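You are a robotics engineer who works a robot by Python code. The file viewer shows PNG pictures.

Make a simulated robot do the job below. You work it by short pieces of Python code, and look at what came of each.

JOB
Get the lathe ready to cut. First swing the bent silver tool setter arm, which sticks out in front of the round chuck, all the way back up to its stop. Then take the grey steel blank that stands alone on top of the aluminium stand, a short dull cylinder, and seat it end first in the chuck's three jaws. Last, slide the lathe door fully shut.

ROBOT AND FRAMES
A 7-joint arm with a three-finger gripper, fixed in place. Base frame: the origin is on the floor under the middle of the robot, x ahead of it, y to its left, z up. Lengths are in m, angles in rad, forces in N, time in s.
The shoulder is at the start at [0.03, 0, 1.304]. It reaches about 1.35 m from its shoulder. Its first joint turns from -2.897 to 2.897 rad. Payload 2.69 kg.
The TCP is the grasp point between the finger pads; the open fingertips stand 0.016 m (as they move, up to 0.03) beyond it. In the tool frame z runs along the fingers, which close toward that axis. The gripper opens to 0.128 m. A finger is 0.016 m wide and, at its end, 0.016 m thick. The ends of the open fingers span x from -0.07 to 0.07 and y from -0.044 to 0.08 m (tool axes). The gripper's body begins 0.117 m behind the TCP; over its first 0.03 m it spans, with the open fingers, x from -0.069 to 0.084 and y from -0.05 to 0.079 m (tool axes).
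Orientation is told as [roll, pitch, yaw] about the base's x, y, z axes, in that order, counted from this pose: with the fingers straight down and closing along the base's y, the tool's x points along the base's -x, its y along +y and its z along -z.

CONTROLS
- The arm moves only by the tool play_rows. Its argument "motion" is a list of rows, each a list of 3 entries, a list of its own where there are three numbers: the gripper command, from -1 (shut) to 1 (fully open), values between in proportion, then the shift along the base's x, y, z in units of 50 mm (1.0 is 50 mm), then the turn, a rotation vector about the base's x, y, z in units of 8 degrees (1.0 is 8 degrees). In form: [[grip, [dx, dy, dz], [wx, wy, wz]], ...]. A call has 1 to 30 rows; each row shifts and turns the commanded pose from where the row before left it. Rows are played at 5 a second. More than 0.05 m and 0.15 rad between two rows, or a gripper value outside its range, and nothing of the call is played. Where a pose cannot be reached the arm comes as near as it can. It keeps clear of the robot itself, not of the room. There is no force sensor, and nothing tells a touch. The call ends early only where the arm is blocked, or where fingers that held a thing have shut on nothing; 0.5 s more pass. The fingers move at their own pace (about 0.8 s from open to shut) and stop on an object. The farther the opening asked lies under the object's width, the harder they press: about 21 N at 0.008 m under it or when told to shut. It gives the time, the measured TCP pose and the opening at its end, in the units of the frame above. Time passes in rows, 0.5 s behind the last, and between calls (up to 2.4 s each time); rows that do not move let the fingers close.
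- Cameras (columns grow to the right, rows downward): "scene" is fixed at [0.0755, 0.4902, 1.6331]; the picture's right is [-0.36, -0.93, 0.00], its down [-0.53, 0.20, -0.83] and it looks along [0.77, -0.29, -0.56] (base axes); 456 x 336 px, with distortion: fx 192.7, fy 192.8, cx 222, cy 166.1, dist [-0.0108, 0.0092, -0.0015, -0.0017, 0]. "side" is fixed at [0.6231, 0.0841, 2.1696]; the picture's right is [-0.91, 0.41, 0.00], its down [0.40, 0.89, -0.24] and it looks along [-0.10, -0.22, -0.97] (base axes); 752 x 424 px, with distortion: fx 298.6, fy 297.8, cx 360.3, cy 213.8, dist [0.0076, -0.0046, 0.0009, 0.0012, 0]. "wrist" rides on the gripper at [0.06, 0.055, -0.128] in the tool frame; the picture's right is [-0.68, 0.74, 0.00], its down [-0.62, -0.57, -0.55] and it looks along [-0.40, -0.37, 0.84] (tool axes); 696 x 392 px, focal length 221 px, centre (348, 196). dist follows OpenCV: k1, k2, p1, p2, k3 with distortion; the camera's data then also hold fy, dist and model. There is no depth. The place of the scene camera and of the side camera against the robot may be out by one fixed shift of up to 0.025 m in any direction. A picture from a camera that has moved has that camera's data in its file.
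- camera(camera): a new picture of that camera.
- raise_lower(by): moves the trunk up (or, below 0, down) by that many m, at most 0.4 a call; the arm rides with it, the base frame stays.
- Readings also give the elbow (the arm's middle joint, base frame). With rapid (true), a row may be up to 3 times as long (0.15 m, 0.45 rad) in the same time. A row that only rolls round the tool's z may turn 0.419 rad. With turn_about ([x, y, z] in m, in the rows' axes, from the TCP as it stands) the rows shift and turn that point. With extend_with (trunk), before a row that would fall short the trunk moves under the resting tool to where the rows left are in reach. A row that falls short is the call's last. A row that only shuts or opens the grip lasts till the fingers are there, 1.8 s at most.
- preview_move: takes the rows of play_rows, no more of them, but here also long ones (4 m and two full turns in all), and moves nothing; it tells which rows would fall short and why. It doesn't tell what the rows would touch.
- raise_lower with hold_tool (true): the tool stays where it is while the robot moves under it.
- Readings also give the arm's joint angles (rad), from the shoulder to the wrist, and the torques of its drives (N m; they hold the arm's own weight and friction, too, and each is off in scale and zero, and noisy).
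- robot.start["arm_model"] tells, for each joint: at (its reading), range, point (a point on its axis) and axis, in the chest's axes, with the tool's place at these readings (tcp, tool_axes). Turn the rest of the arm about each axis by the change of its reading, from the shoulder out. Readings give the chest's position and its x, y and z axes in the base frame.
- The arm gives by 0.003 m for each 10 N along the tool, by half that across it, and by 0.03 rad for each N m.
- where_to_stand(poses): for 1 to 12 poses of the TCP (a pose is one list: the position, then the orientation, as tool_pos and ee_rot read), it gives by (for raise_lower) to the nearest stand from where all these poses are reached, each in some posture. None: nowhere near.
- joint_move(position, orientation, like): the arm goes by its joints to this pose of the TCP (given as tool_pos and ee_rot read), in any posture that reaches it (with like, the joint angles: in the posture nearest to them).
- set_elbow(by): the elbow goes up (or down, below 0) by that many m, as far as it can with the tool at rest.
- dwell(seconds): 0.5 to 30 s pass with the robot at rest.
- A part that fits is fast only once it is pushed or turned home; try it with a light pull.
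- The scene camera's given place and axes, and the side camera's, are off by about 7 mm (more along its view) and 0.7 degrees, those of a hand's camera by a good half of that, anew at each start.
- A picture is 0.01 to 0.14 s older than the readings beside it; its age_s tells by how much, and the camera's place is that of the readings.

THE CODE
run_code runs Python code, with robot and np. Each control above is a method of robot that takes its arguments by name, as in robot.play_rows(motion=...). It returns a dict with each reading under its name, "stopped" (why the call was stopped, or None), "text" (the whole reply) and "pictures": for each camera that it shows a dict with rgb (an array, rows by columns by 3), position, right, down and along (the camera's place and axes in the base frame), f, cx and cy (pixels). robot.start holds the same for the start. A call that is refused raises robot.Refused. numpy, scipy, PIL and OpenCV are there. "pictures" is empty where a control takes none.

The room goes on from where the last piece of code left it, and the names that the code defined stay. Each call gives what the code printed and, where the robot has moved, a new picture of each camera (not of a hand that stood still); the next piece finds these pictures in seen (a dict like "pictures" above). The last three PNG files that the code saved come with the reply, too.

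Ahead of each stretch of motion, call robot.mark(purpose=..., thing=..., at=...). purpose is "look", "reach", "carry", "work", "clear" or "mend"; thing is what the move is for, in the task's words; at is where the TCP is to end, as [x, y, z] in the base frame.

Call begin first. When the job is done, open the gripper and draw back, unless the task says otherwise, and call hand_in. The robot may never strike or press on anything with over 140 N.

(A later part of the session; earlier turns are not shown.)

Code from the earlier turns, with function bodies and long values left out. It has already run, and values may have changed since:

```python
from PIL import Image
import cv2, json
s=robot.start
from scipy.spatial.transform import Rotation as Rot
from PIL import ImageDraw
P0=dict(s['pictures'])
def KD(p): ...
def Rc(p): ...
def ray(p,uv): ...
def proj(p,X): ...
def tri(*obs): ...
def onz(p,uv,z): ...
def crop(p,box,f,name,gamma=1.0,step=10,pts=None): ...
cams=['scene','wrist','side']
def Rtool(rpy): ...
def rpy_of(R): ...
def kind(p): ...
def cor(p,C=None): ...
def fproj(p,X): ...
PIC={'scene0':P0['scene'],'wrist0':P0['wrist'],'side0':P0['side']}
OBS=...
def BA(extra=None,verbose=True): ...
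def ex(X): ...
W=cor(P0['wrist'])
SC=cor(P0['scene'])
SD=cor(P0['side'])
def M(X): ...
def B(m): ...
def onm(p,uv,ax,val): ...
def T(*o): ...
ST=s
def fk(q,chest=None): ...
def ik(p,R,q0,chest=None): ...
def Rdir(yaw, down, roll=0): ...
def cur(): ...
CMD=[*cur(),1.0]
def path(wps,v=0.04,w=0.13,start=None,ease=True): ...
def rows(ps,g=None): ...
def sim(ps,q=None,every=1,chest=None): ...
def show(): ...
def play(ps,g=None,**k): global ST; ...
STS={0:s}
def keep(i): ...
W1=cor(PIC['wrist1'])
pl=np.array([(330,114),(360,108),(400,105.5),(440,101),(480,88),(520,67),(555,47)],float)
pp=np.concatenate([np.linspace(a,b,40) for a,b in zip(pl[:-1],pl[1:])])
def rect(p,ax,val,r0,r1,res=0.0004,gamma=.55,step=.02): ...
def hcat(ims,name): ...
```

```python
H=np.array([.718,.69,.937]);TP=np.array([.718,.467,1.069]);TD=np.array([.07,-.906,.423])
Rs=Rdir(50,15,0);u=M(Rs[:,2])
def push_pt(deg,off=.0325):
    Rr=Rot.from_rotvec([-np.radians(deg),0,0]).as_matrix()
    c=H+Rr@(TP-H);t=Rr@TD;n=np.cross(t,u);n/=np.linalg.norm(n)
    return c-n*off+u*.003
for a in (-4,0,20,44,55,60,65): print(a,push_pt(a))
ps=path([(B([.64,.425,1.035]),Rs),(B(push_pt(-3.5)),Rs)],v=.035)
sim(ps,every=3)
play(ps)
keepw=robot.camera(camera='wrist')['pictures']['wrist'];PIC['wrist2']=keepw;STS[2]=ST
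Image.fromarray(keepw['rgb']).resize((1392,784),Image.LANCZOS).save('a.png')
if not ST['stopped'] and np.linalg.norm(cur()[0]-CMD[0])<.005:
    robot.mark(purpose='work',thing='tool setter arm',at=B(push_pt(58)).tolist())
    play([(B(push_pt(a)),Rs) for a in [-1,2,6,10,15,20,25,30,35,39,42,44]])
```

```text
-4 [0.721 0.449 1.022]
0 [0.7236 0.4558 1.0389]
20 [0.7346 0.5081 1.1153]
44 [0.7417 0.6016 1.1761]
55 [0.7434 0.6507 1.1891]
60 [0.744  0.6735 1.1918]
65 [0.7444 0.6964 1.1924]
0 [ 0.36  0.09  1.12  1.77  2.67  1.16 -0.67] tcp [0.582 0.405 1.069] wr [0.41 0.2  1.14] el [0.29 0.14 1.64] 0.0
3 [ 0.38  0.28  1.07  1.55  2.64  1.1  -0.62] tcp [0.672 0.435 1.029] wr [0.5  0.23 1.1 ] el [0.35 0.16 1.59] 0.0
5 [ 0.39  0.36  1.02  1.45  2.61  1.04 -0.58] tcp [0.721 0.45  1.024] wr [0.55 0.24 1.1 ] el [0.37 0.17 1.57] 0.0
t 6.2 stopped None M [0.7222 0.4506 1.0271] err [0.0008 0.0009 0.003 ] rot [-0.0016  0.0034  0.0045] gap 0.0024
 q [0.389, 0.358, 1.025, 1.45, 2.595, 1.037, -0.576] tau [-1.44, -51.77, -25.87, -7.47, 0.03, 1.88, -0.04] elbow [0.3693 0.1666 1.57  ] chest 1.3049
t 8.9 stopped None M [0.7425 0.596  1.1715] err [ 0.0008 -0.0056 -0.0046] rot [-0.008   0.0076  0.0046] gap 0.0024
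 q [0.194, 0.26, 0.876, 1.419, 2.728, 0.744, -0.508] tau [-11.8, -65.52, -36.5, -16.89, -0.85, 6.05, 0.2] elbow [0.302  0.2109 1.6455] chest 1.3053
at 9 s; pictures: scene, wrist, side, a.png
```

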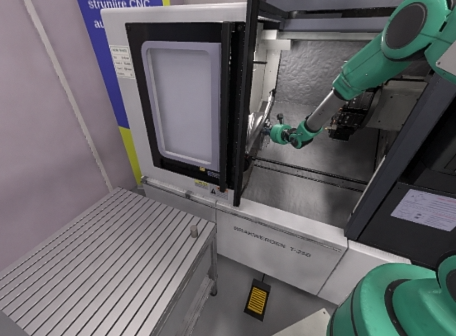

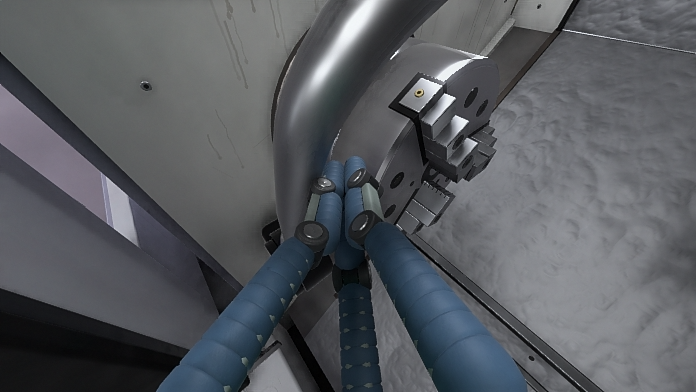

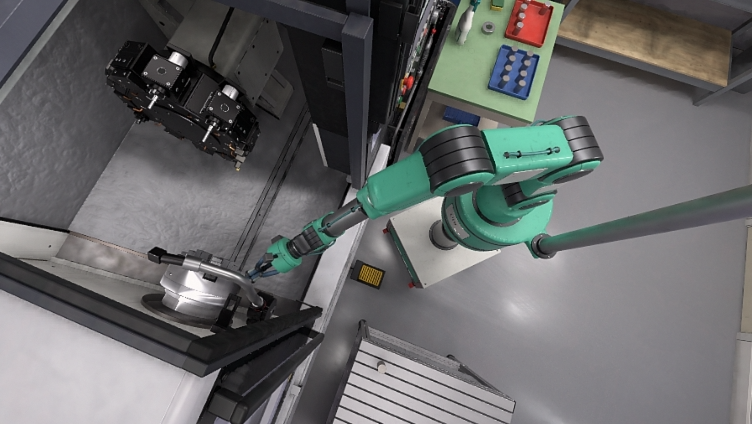

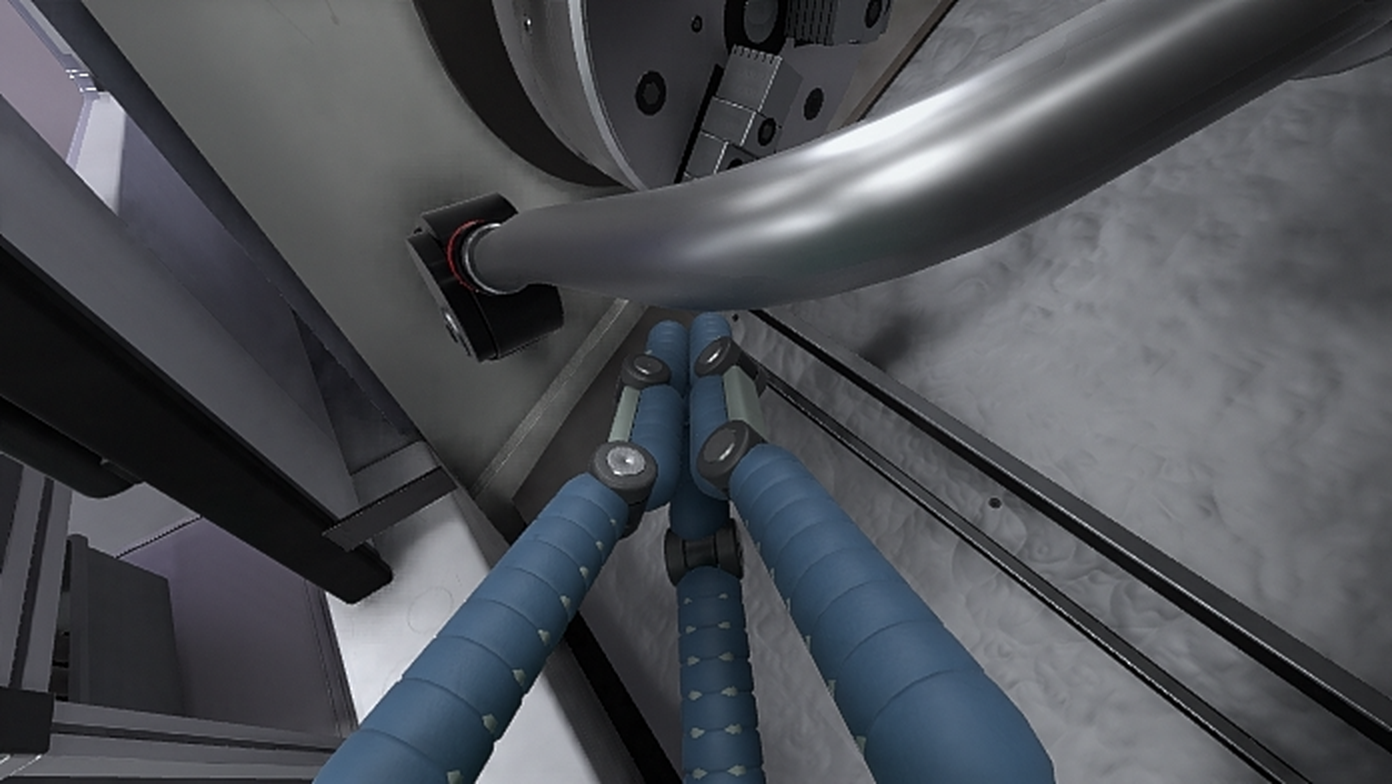

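```python
keep(3)
crop(PIC['side3'],(135,220,305,340),8,'a.png',0.6)
crop(PIC['scene3'],(235,70,315,180),10,'b.png',0.7)
crop(PIC['wrist3'],(100,0,540,300),3,'c.png',0.6,step=20)
def wrench(st):
    q=np.array(st['joint angles']);p,R,pts=fk(q,np.array(st['chest position']))
    J=np.array([(fk(q+1e-4*e,np.array(st['chest position']))[0]-p)/1e-4 for e in np.eye(7)])
    return J
```

```text
at 9 s; pictures: a.png, b.png, c.png
```

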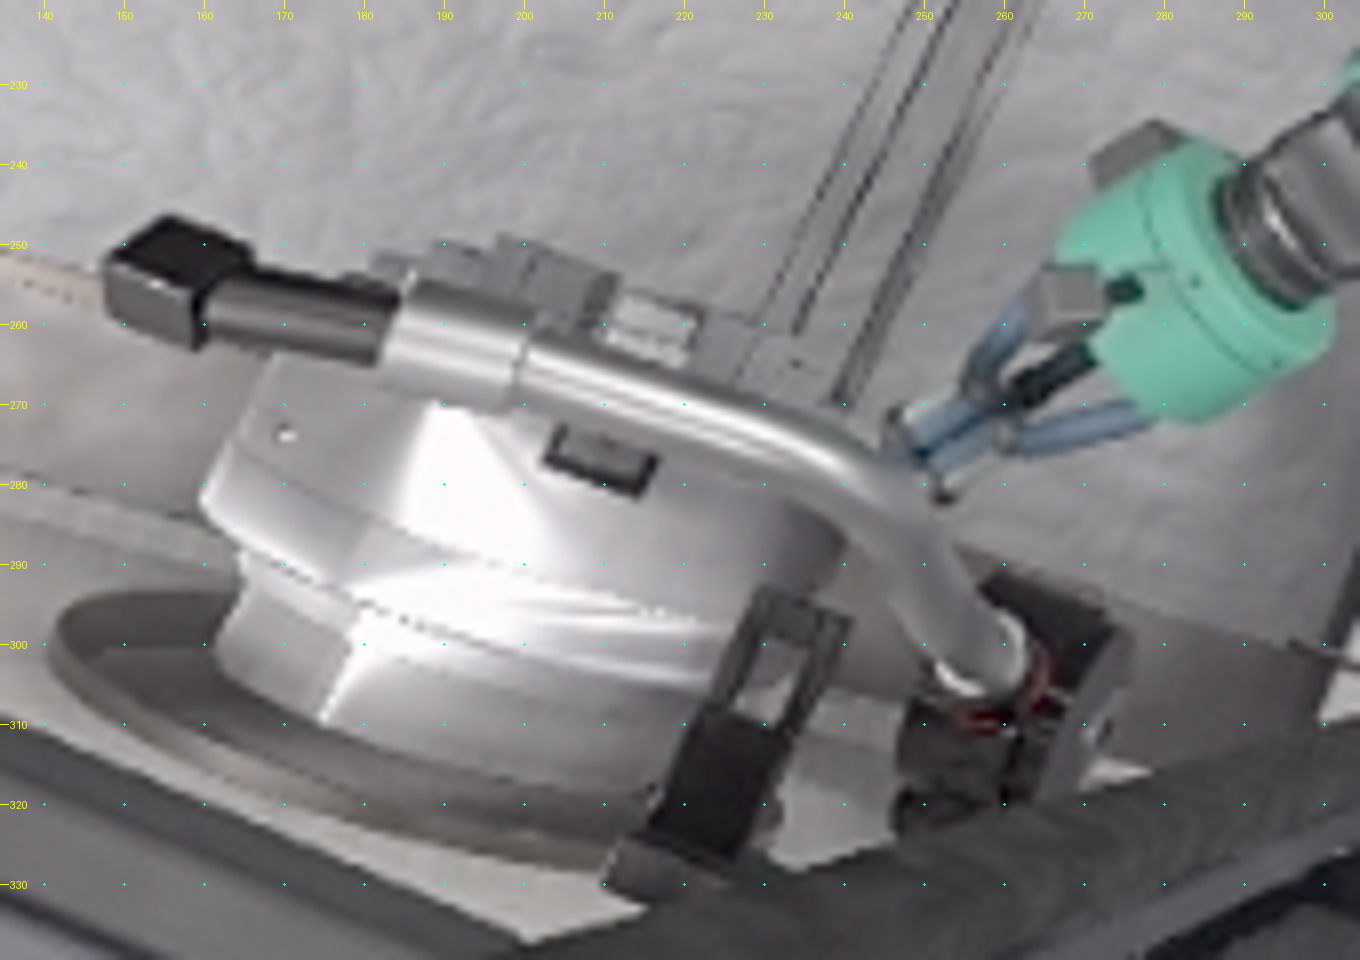

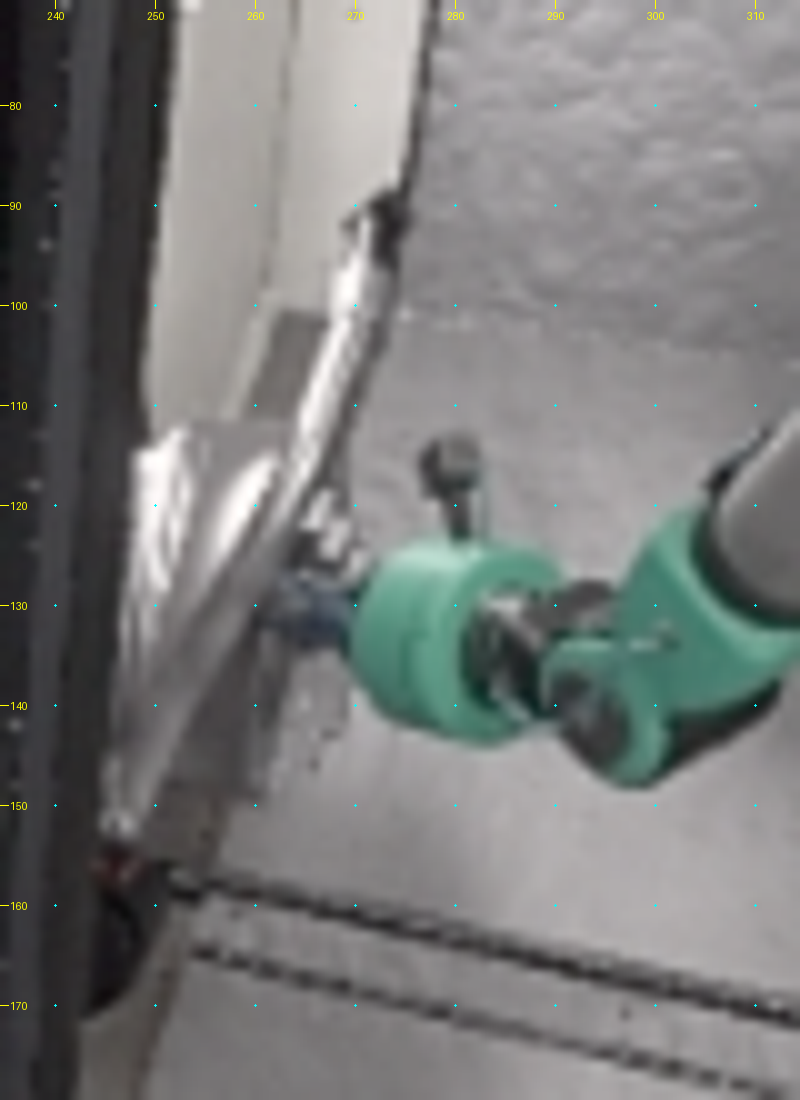

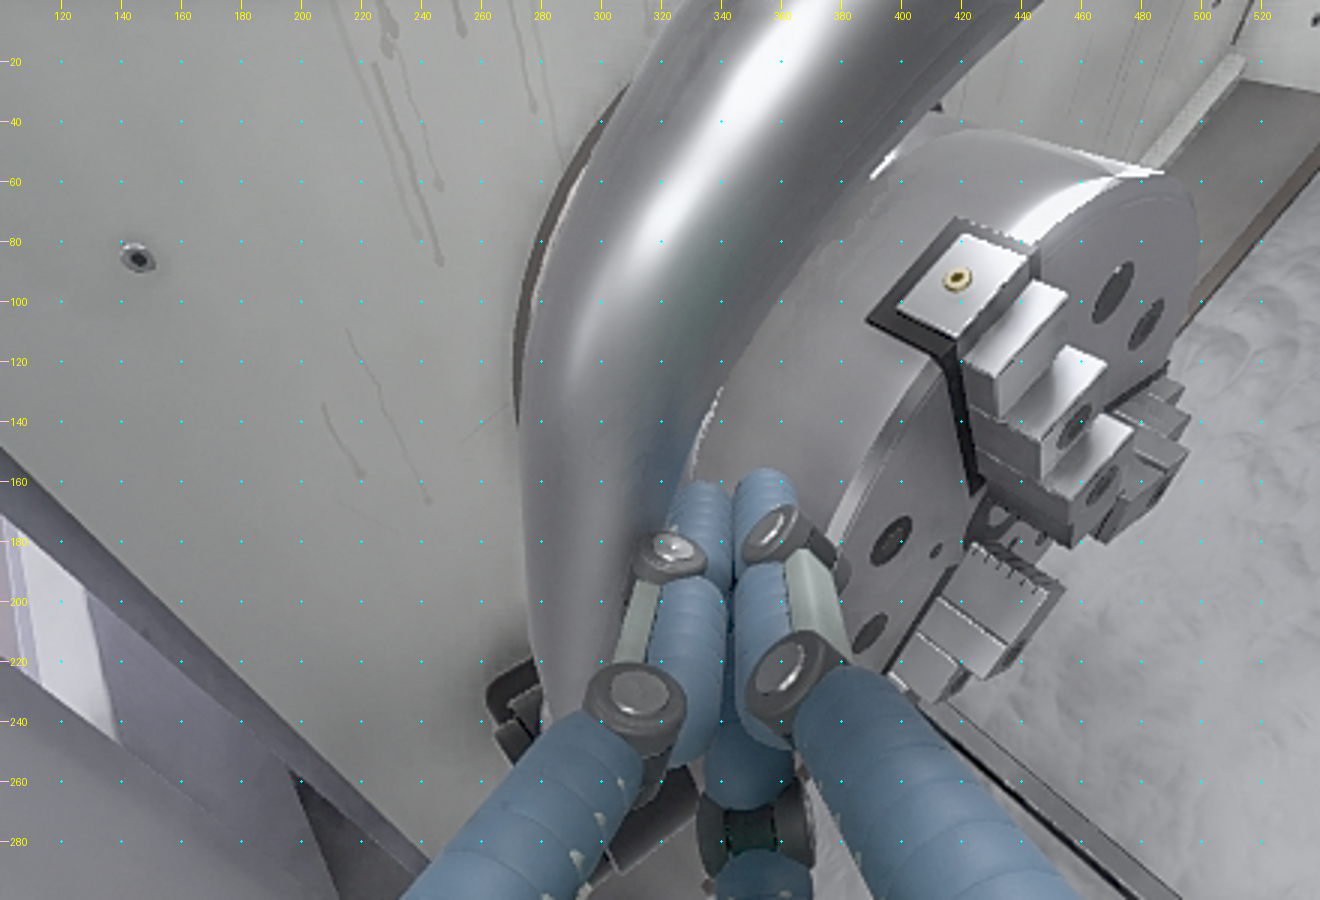

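```python
W2=cor(PIC['wrist2']);W3=cor(PIC['wrist3'])
def pol(m): return np.degrees(np.arctan2(m[2]-H[2],H[1]-m[1])),np.hypot(m[2]-H[2],H[1]-m[1])
for n,m in [('tip',T((SD,(155.5,254.5)),(SC,(272.3,91.5)))),('sleeve',T((SD,(191.5,262.5)),(SC,(270,99))))]: print(n,m,pol(m[0]))
print(pol([.9349,.3639,1.1776]),pol([.85,.3793,1.1409]))
print('wall',T((W3,(242.5,166.5)),(W1,(273,35))))
print('boltA',T((W3,(396.5,179.7)),(W1,(385,21))))
print('boltB',T((W3,(389.5,210.3)),(W1,(380.8,60.3)),(W2,(325,46.3))))
print('pin',T((W3,(411.5,183.3)),(W1,(396.8,38.7)),(W2,(348,11.5))))
print('bedscrew',T((W1,(493,204)),(W2,(497,251)),(W3,(526,351))))
TIP0=np.array([.9349,.3639,1.1776])
for a in (0,38,40,42,44,50,55,60,65): 
    m=H+Rot.from_rotvec([-np.radians(a),0,0]).apply(TIP0-H);print(a,m,proj(SD,B(m)),proj(SC,B(m)))
```

```text
tip (array([0.9384, 0.6066, 1.3428]), [[-0.0, 0.1], [0.1, 0.0]]) (np.float64(78.38255945806516), np.float64(0.41430008239730043))
sleeve (array([0.8462, 0.5953, 1.3229]), [[-0.2, 0.7], [0.4, 0.0]]) (np.float64(76.2076320135816), np.float64(0.39736660995730705))
(np.float64(36.420295338308144), np.float64(0.40525247685856275)) (np.float64(33.27529078693775), np.float64(0.3716311343254221))
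wall (array([0.7133, 0.7807, 1.084 ]), [[0.8, 0.2], [-0.5, -0.3]])
boltA (array([0.8272, 0.6135, 1.1146]), [[0.4, -0.0], [-0.3, 0.1]])
boltB (array([0.8264, 0.6131, 1.0603]), [[-0.1, 0.2], [-0.3, -0.0], [0.6, -0.2]])
pin (array([0.8602, 0.6127, 1.0873]), [[0.1, 0.2], [-0.5, -0.3], [0.6, 0.3]])
bedscrew (array([0.9501, 0.349 , 0.8118]), [[-1.0, 1.2], [-1.2, -2.1], [2.6, 1.2]])
0 [0.9349 0.3639 1.1776] [223.4657 194.1275] [307.6658 124.2361]
38 [0.9349 0.5812 1.3274] [164.7525 247.1405] [276.0413  94.7723]
40 [0.9349 0.5948 1.3309] [161.4933 251.5522] [273.8675  93.9005]
42 [0.9349 0.6087 1.334 ] [158.275 256.09 ] [271.6716  93.1125]
44 [0.9349 0.6226 1.3366] [155.1078 260.7435] [269.4584  92.4092]
50 [0.9349 0.6647 1.3415] [146.0151 275.2837] [262.7602  90.8135]
55 [0.9349 0.7    1.3421] [139.0582 287.8718] [257.1774  90.0754]
60 [0.9349 0.7353 1.3397] [132.8272 300.6482] [251.665   89.8689]
65 [0.9349 0.7702 1.3342] [127.4571 313.3713] [246.2849  90.1795]
at 9 s; pictures: none, as the robot has not moved
```

```python
def tip_px(p,guess):
    g=p['rgb'].astype(float).mean(2);x,y=np.round(guess).astype(int)
    sub=cv2.blur(g,(5,5))[y-12:y+13,x-10:x+11];j,i=np.unravel_index(sub.argmin(),sub.shape);return (x-10+i,y-12+j,round(sub.min()))
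ims=[]
for seq in ([46,48.5,50.5],[52,53.5],[55,56.5],[58,59.5]):
    play([(B(push_pt(a)),Rs) for a in seq])
    p=robot.camera(camera='side')['pictures']['side']
    ims.append(Image.fromarray(p['rgb'][245:340,110:200]).resize((360,380),Image.BICUBIC))
    e=np.linalg.norm(cur()[0]-CMD[0])
    if ST['stopped'] or e>0.0095 or ST['joint torques'][0]<-20: print('stop at',seq);break
hcat(ims,'a.png')
```

```text
t 9.8 stopped None M [0.7423 0.6251 1.1817] err [-0.0005 -0.0053 -0.0033] rot [-0.0072  0.0064  0.0052] gap 0.0024
 q [0.159, 0.279, 0.857, 1.386, 2.763, 0.709, -0.517] tau [-11.79, -65.36, -35.91, -15.89, -0.86, 5.45, 0.14] elbow [0.3024 0.225  1.648 ] chest 1.3053
t 10.6 stopped None M [0.7442 0.6384 1.1854] err [ 0.0009 -0.0056 -0.0025] rot [-0.0076  0.0087  0.0063] gap 0.0024
 q [0.143, 0.29, 0.848, 1.368, 2.78, 0.691, -0.52] tau [-12.48, -63.43, -34.69, -16.22, -1.02, 4.97, 0.15] elbow [0.2984 0.2294 1.6438] chest 1.3053
t 11.3 stopped None M [0.7444 0.6532 1.1887] err [ 0.0008 -0.0044 -0.0014] rot [-0.0072  0.0081  0.0076] gap 0.0024
 q [0.127, 0.302, 0.841, 1.351, 2.798, 0.675, -0.527] tau [-11.42, -65.46, -35.13, -16.27, -0.78, 5.05, 0.11] elbow [0.2993 0.2365 1.6413] chest 1.3053
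t 12.2 stopped None M [0.7441 0.6672 1.1891] err [ 0.0002 -0.0041 -0.0025] rot [-0.0048  0.0063  0.0037] gap 0.0024
 q [0.112, 0.318, 0.833, 1.33, 2.819, 0.66, -0.536] tau [-11.18, -62.59, -33.55, -14.45, -0.83, 4.26, 0.04] elbow [0.3002 0.2443 1.6375] chest 1.3053
at 12 s; pictures: scene, wrist, side, a.png
```

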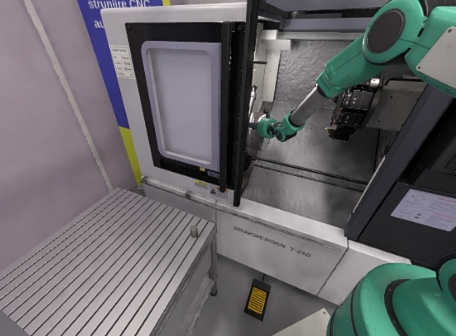

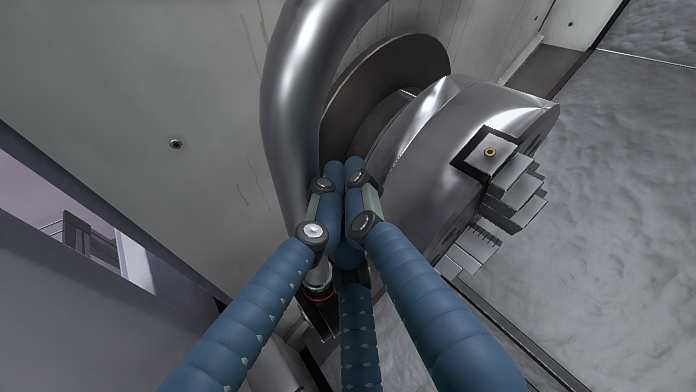

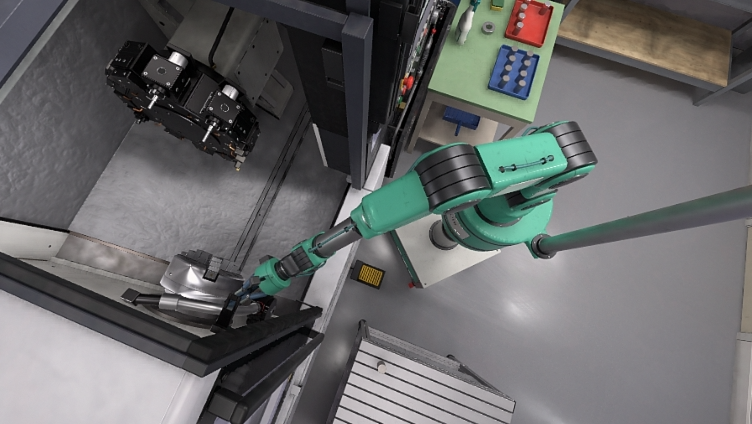

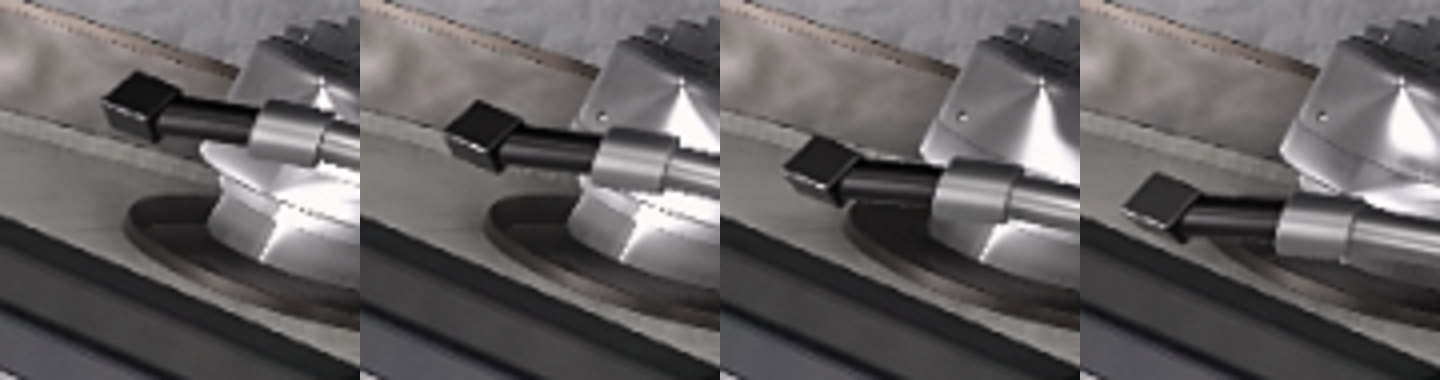

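```python
keep(4)
ims=[]
for seq in ([61.5],[63.5],[65.5]):
    play([(B(push_pt(a)),Rs) for a in seq])
    p=robot.camera(camera='side')['pictures']['side']
    ims.append(Image.fromarray(p['rgb'][265:360,105:215]).resize((440,380),Image.BICUBIC))
    e=np.linalg.norm(cur()[0]-CMD[0])
    if ST['stopped'] or e>0.008 or ST['joint torques'][0]<-17: print('stop at',seq);break
hcat(ims,'a.png')
```

```text
t 12.9 stopped None M [0.7443 0.6797 1.1921] err [ 0.0002 -0.0007 -0.0001] rot [-0.0036  0.0046  0.0046] gap 0.0024
 q [0.099, 0.328, 0.826, 1.314, 2.836, 0.649, -0.545] tau [-6.67, -63.37, -33.52, -14.17, -0.44, 3.64, 0.12] elbow [0.2983 0.2475 1.6347] chest 1.3053
t 13.3 stopped None M [0.7436 0.6815 1.1928] err [-0.0007 -0.008   0.0004] rot [0.0002 0.008  0.0053] gap 0.0024
 q [0.096, 0.333, 0.824, 1.309, 2.833, 0.646, -0.539] tau [-20.16, -63.13, -35.35, -16.01, -1.8, 4.65, 0.14] elbow [0.3011 0.2486 1.6326] chest 1.3044
stop at [63.5]
at 13 s; pictures: scene, wrist, side, a.png
```

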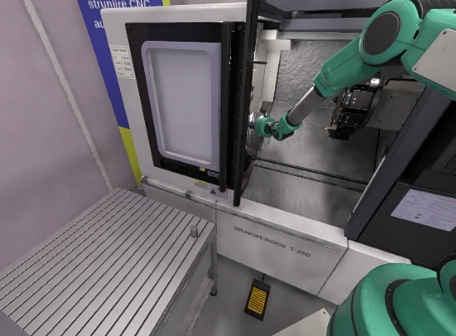

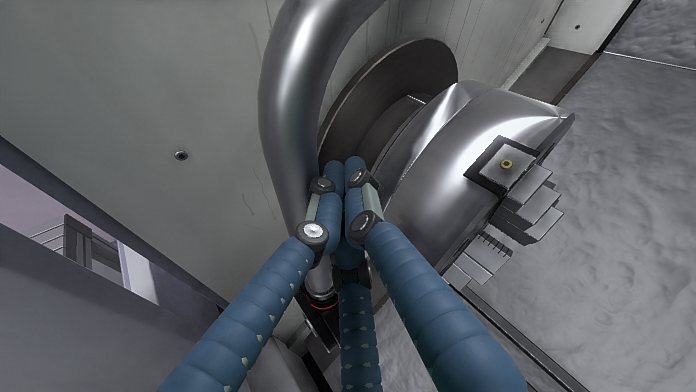

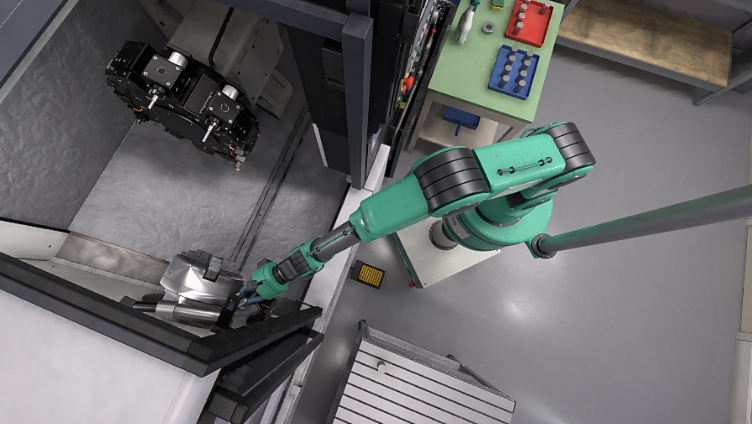

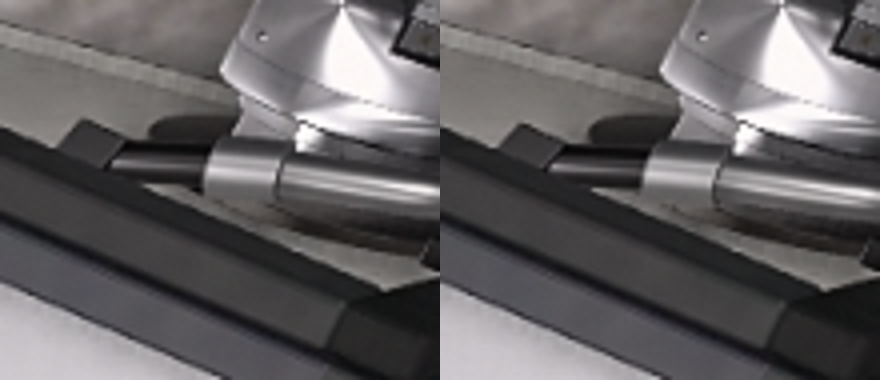

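```python
keep(5)
play([(B(push_pt(64.7)),Rs)])
p=robot.camera(camera='side')['pictures']['side']
hcat([Image.fromarray(x['rgb'][280:340,110:215]).resize((735,420),Image.BICUBIC) for x in (PIC['side5'],p)],'a.png')
```

```text
t 13.8 stopped None M [0.7438 0.6819 1.1928] err [-0.0006 -0.0132  0.0004] rot [0.0031 0.0108 0.0081] gap 0.0024
 q [0.098, 0.335, 0.822, 1.307, 2.826, 0.648, -0.532] tau [-31.44, -62.28, -36.06, -18.3, -2.73, 5.64, -0.09] elbow [0.3009 0.2498 1.6325] chest 1.3044
at 14 s; pictures: scene, wrist, side, a.png
```

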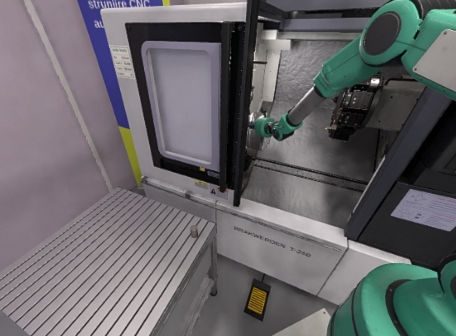

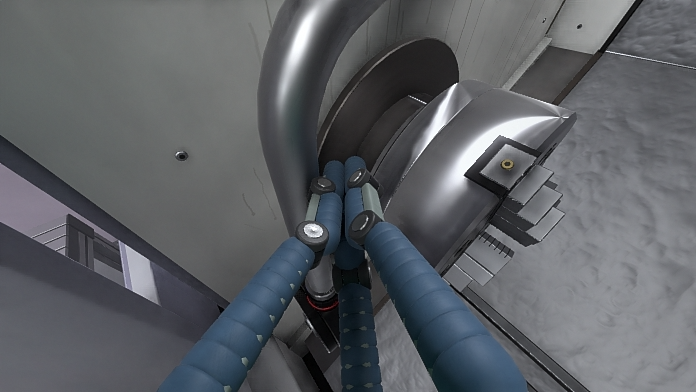

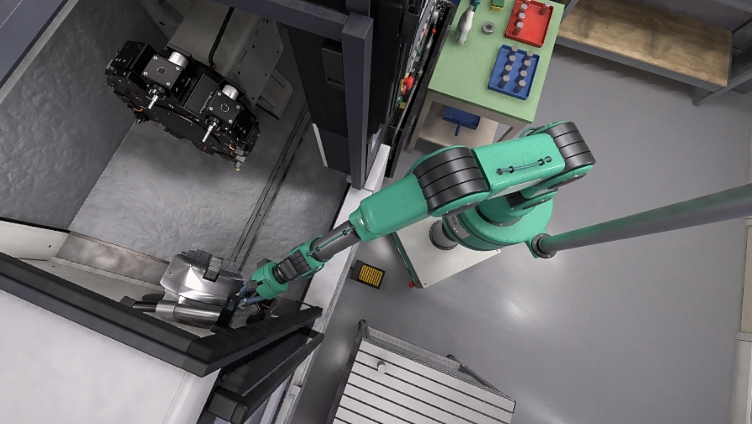

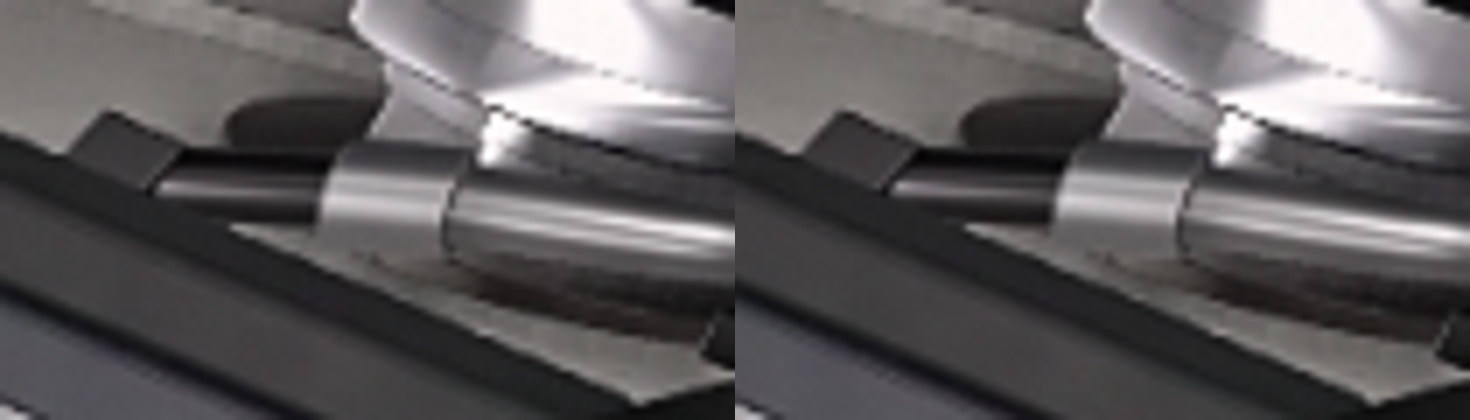

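```python
keep(6)
crop(PIC['wrist2'],(250,0,470,110),7,'a.png',0.5)
crop(PIC['wrist3'],(370,60,510,245),7,'b.png',0.6)
crop(PIC['wrist4'],(430,110,570,285),7,'c.png',0.6)
```

```text
at 14 s; pictures: a.png, b.png, c.png
```

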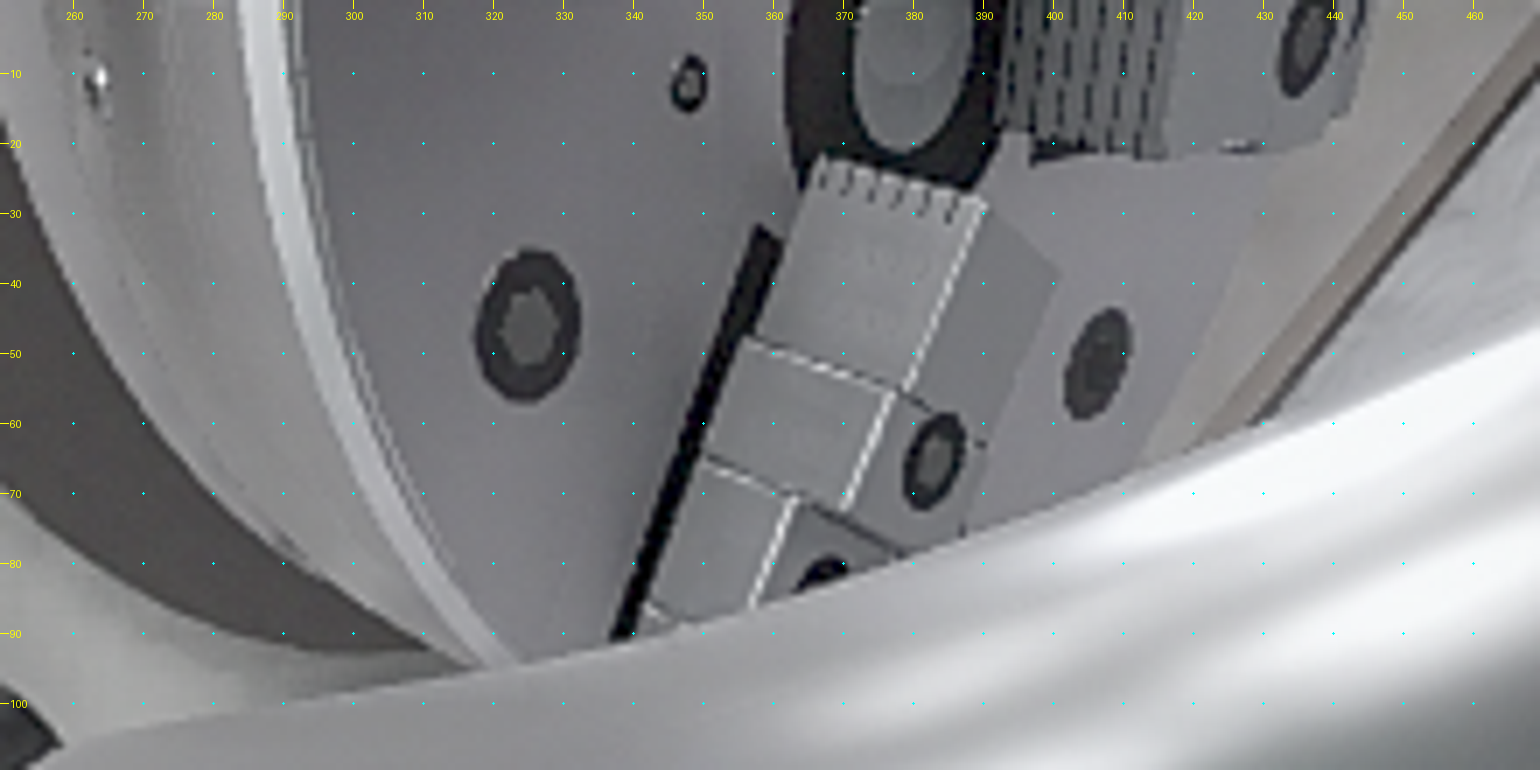

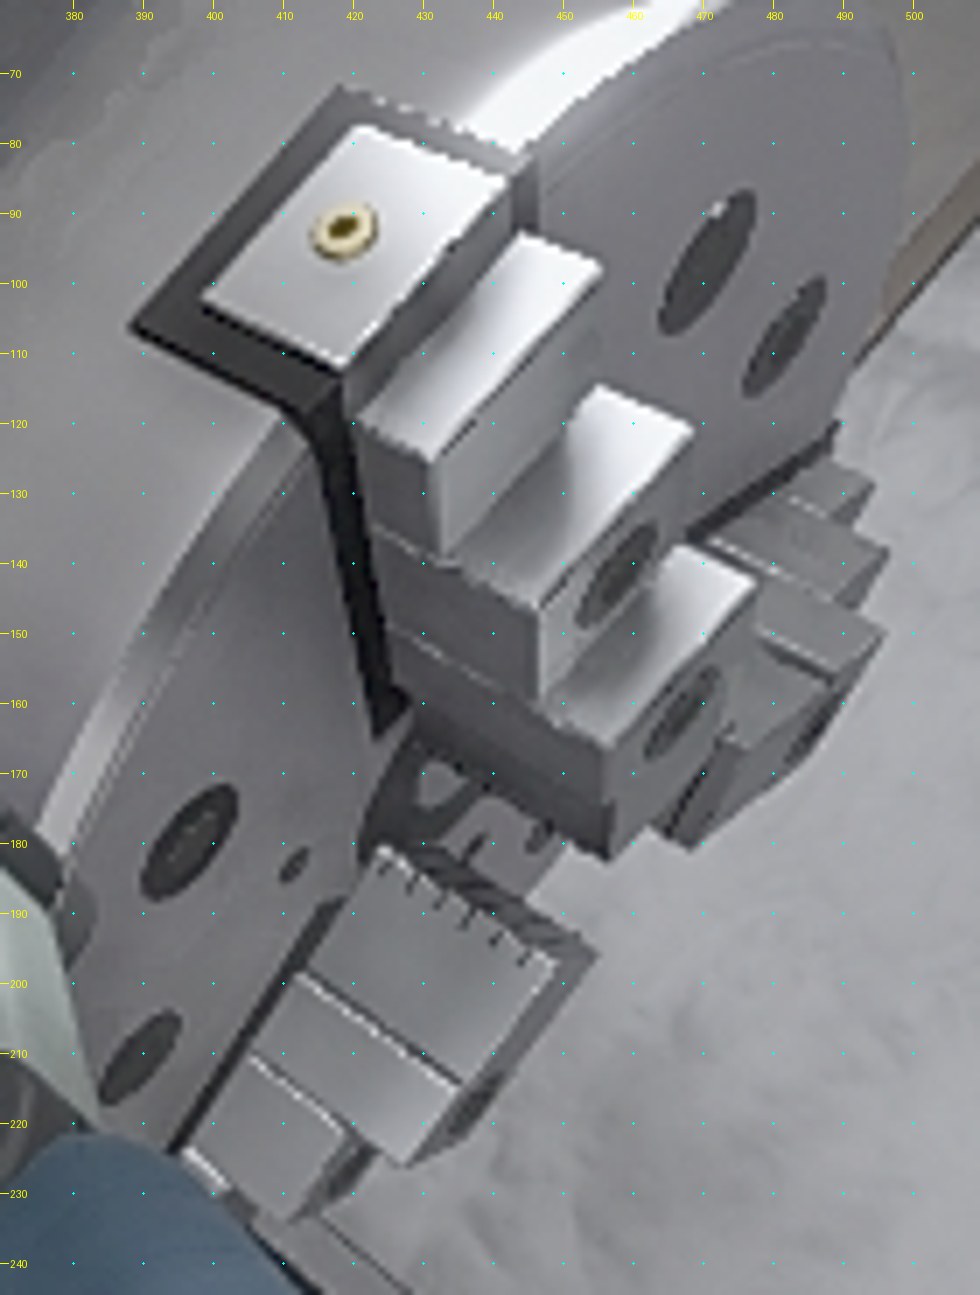

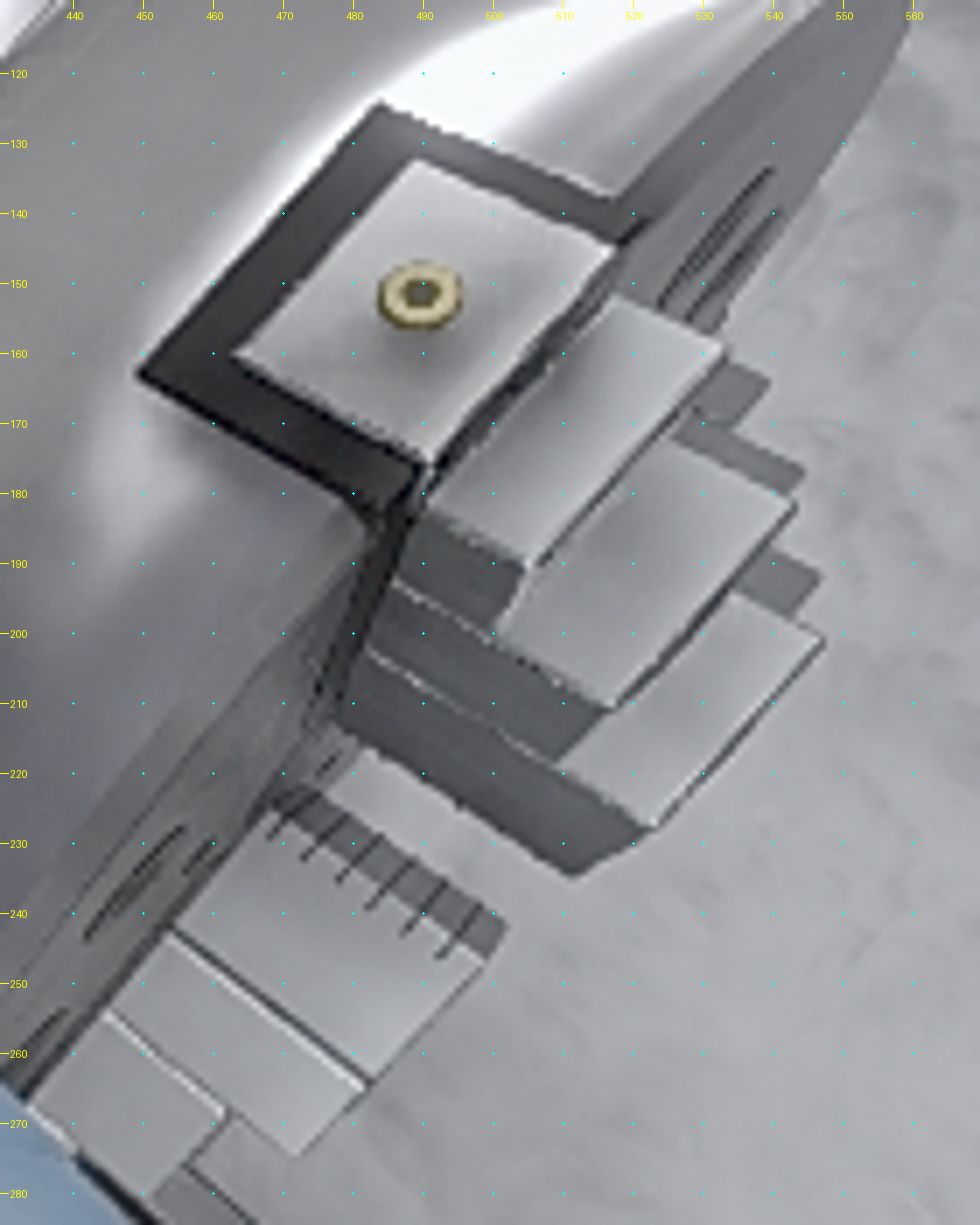

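```python
OBS.pop('nut',None);OBS.pop('sleeve',None)
OBS['stand_c']['wrist1']=(123,277)
OBS.update({
'boltA':{'wrist1':(385,21),'wrist3':(396.5,179.9),'wrist4':(448.7,235.7)},
'boltB':{'wrist1':(380.8,60.4),'wrist2':(325,46.1),'wrist3':(389.3,210.7)},
'pin':{'wrist1':(396.8,38.7),'wrist2':(347.9,11.5),'wrist3':(411.5,183.1),'wrist4':(458,232)},
'boltC':{'wrist1':(428.3,62),'wrist2':(406.3,51.5)},
'jbolt_low':{'wrist1':(416.7,72.8),'wrist2':(382.8,65.4),'wrist3':(437.3,217.3)},
'jbolt_far':{'wrist1':(452,33.2),'wrist2':(435.8,5.7),'wrist3':(484.7,164.7)},
'jlow_c1':{'wrist1':(423.2,48.8),'wrist2':(390.2,28.3),'wrist3':(448.8,197.2),'wrist4':(498.8,246.8)},
'jlow_c2':{'wrist1':(409,78),'wrist2':(370.2,72.5),'wrist3':(427,226),'wrist4':(472,274.6)},
'jlow_c3':{'wrist2':(400.7,38.3),'wrist3':(454.8,195.8),'wrist4':(502.3,241.8)},
'nipple':{'wrist3':(418.5,92),'wrist4':(489.6,151.4),'side0':(210.8,274.2)},
'jtop_c1':{'wrist3':(456.5,166.3),'wrist4':(522.5,228),'wrist1':(426.3,13.3)},
'jtop_c2':{'wrist3':(477.3,142.5),'wrist4':(547.3,200.8)},
'slot':{'wrist3':(387.7,106.3),'wrist4':(448.7,163),'side0':(214.5,281.8)},
'dot':{'wrist1':(342.3,39),'wrist2':(263.3,11.8),'wrist0':(396.3,302),'scene0':(252,137.7)},
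'wallmark':{'wrist1':(273,35),'wrist3':(242.5,166.5)},
})
def dark_c(p,uv,r=4):
    g=p['rgb'].astype(float).mean(2);x,y=np.round(uv).astype(int)
    for _ in range(2):
        sub=g[y-r:y+r+1,x-r:x+r+1];bg=np.median(np.r_[sub[0],sub[-1],sub[:,0],sub[:,-1]]);w=np.clip(bg-sub-0.25*(bg-sub.min()),0,None)
        J,I=np.mgrid[-r:r+1,-r:r+1];c=np.array([x+(w*I).sum()/w.sum(),y+(w*J).sum()/w.sum()]);x,y=np.round(c).astype(int)
    return tuple(np.round(c,2))
OBS['bedscrew']={'wrist1':dark_c(PIC['wrist1'],(493,204)),'wrist2':dark_c(PIC['wrist2'],(497,251)),'wrist3':dark_c(PIC['wrist3'],(527,352)),'scene0':(297,170.8)}
OBS['wallscrew']={'wrist3':(145.7,85.7),'wrist4':dark_c(PIC['wrist4'],(176,144),4),'wrist5':dark_c(PIC['wrist5'],(181,155),4)}
PT=BA(ex)
for k in PT: print(k,M(PT[k]))
def upd():
    global CP,SC,SD
    CP={k:cor(v) for k,v in PIC.items()};SC=CP['scene0'];SD=CP['side0']
upd()
hcat([rect(CP[k],1,.613,(.78,1.04),(1.22,.96),.0005) for k in ('wrist1','wrist2','wrist3')],'a.png')
hcat([rect(CP[k],1,.573,(.82,1.0),(1.18,1.0),.00035) for k in ('wrist1','wrist2','wrist3')],'b.png')
```

```text
{'scene': array([-0.0002,  0.0019, -0.0075,  0.0131, -0.0022,  0.0082]), 'side': array([-0.0032, -0.001 , -0.0015, -0.0022, -0.0081, -0.0002]), 'wrist': array([ 0.001 ,  0.0019, -0.001 ,  0.0012,  0.0015,  0.0011]), 'shift': array([-0.0022, -0.0083,  0.0042])} 62.80231251766995
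ped_a [0.4972 0.1462 0.009 ] {'scene0': [-0.0, 0.0], 'wrist0': [-0.1, 0.1], 'side0': [0.0, 0.1]}
ped_b [0.3979 0.0489 0.0089] {'scene0': [-0.0, -0.2], 'wrist0': [0.1, -0.2], 'side0': [-0.0, -0.3]}
ped_c [ 0.6503 -0.0077  0.0729] {'scene0': [0.2, 0.0], 'wrist0': [-0.1, 0.2], 'side0': [0.2, 0.3]}
ped_d [ 0.5531 -0.1055  0.0731] {'scene0': [-0.0, 0.2], 'wrist0': [0.3, 0.3], 'side0': [0.2, -0.2]}
base_scr [ 0.2442 -0.2215  0.3211] {'scene0': [0.1, 0.1], 'wrist0': [-0.2, 0.0], 'side0': [-0.2, 0.3]}
red1 [ 0.2839 -0.2098  0.0516] {'wrist0': [0.2, 0.2], 'side0': [0.3, 0.1]}
red2 [0.285  0.2089 0.0514] {'wrist0': [0.0, -0.0], 'side0': [0.2, -0.0]}
blank_top [0.6661 0.4007 0.8624] {'scene0': [-0.2, -0.1], 'wrist0': [-0.0, 0.0], 'side0': [0.0, -0.1]}
stand_c [0.698  0.2782 0.8025] {'scene0': [0.5, 0.3], 'wrist0': [0.2, -0.3], 'side0': [-0.4, -0.3], 'wrist1': [-0.0, -0.2]}
tipcube [ 0.9214 -0.4077  1.1759] {'scene0': [-0.1, -0.3], 'wrist0': [0.0, -0.1], 'side0': [0.1, -0.1]}
insert [ 0.8486 -0.4809  1.1688] {'scene0': [0.1, -0.0], 'wrist0': [-0.0, -0.0], 'side0': [-0.0, 0.1]}
boltA [ 1.0146 -0.1502  1.116 ] {'wrist1': [-0.2, -0.1], 'wrist3': [-0.1, 0.5], 'wrist4': [0.2, -0.4]}
boltB [ 1.0154 -0.1501  1.0611] {'wrist1': [-0.1, 0.1], 'wrist2': [0.2, -0.2], 'wrist3': [-0.2, 0.1]}
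pin [ 1.0384 -0.1742  1.0883] {'wrist1': [-0.3, -0.1], 'wrist2': [0.2, -0.1], 'wrist3': [-0.1, 0.8], 'wrist4': [0.1, -0.5]}
boltC [ 1.1186 -0.2555  1.03  ] {'wrist1': [-0.1, 0.3], 'wrist2': [0.1, -0.2]}
jbolt_low [ 1.0271 -0.2181  1.0393] {'wrist1': [-0.2, 0.2], 'wrist2': [0.1, -0.2], 'wrist3': [-0.0, 0.0]}
jbolt_far [ 1.0846 -0.2766  1.0879] {'wrist1': [-0.4, 0.4], 'wrist2': [-0.3, -0.0], 'wrist3': [0.9, -0.2]}
jlow_c1 [ 1.0312 -0.2219  1.0757] {'wrist1': [0.2, 0.5], 'wrist2': [-0.1, -0.3], 'wrist3': [-0.1, 0.5], 'wrist4': [0.1, -0.4]}
jlow_c2 [ 1.0134 -0.2036  1.0355] {'wrist1': [-0.2, -0.2], 'wrist2': [0.4, -0.1], 'wrist3': [0.1, 0.6], 'wrist4': [-0.4, -0.2]}
jlow_c3 [ 1.0459 -0.2369  1.0631] {'wrist2': [0.1, -0.2], 'wrist3': [0.0, 0.5], 'wrist4': [-0.2, -0.3]}
nipple [ 1.0352 -0.1556  1.2005] {'wrist3': [-0.4, 0.4], 'wrist4': [0.4, -0.3], 'side0': [-0.1, 0.2]}
jtop_c1 [ 1.0219 -0.2123  1.127 ] {'wrist3': [1.6, 5.5], 'wrist4': [-2.6, -0.4], 'wrist1': [0.3, -1.5]}
jtop_c2 [ 1.0294 -0.2202  1.158 ] {'wrist3': [-0.3, 0.3], 'wrist4': [0.2, -0.3]}
slot [ 1.0376 -0.1318  1.1856] {'wrist3': [-0.4, 0.4], 'wrist4': [0.4, -0.3], 'side0': [-0.1, -0.0]}
dot [ 1.0232 -0.0829  1.0892] {'wrist1': [0.2, -0.1], 'wrist2': [-0.1, 0.2], 'wrist0': [-0.1, 0.3], 'scene0': [-0.3, 0.0]}
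wallmark [1.0539 0.0483 1.0851] {'wrist1': [-0.3, -0.1], 'wrist3': [0.2, 0.0]}
bedscrew [ 0.9122 -0.421   0.819 ] {'wrist1': [0.4, 0.7], 'wrist2': [0.0, -1.2], 'wrist3': [-0.4, 0.3], 'scene0': [0.0, 0.2]}
wallscrew [1.0203 0.0761 1.2032] {'wrist3': [-0.3, 0.3], 'wrist4': [0.6, -1.1], 'wrist5': [-0.2, 0.6]}
ped_a [0.2482 0.455  0.009 ]
ped_b [0.2468 0.3159 0.0089]
ped_c [0.4652 0.4544 0.0729]
ped_d [0.4657 0.3166 0.0731]
base_scr [0.3293 0.0161 0.3211]
red1 [0.3491 0.0523 0.0516]
red2 [0.0538 0.3492 0.0514]
blank_top [0.1877 0.7543 0.8624]
stand_c [0.2969 0.6903 0.8025]
tipcube [0.9398 0.3632 1.1759]
insert [0.9401 0.26   1.1688]
boltA [0.8236 0.6112 1.116 ]
boltB [0.8241 0.6119 1.0611]
pin [0.8574 0.6111 1.0883]
boltC [0.9716 0.6103 1.03  ]
jbolt_low [0.8805 0.5721 1.0393]
jbolt_far [0.9626 0.5713 1.0879]
jlow_c1 [0.8861 0.5723 1.0757]
jlow_c2 [0.8605 0.5726 1.0355]
jlow_c3 [0.9071 0.5721 1.0631]
nipple [0.842  0.6219 1.2005]
jtop_c1 [0.8727 0.5725 1.127 ]
jtop_c2 [0.8836 0.5722 1.158 ]
slot [0.8269 0.6405 1.1856]
dot [0.7821 0.6649 1.0892]
wallmark [0.7111 0.7794 1.0851]
bedscrew [0.9427 0.3474 0.819 ]
wallscrew [0.6677 0.7753 1.2032]
at 14 s; pictures: a.png, b.png
```

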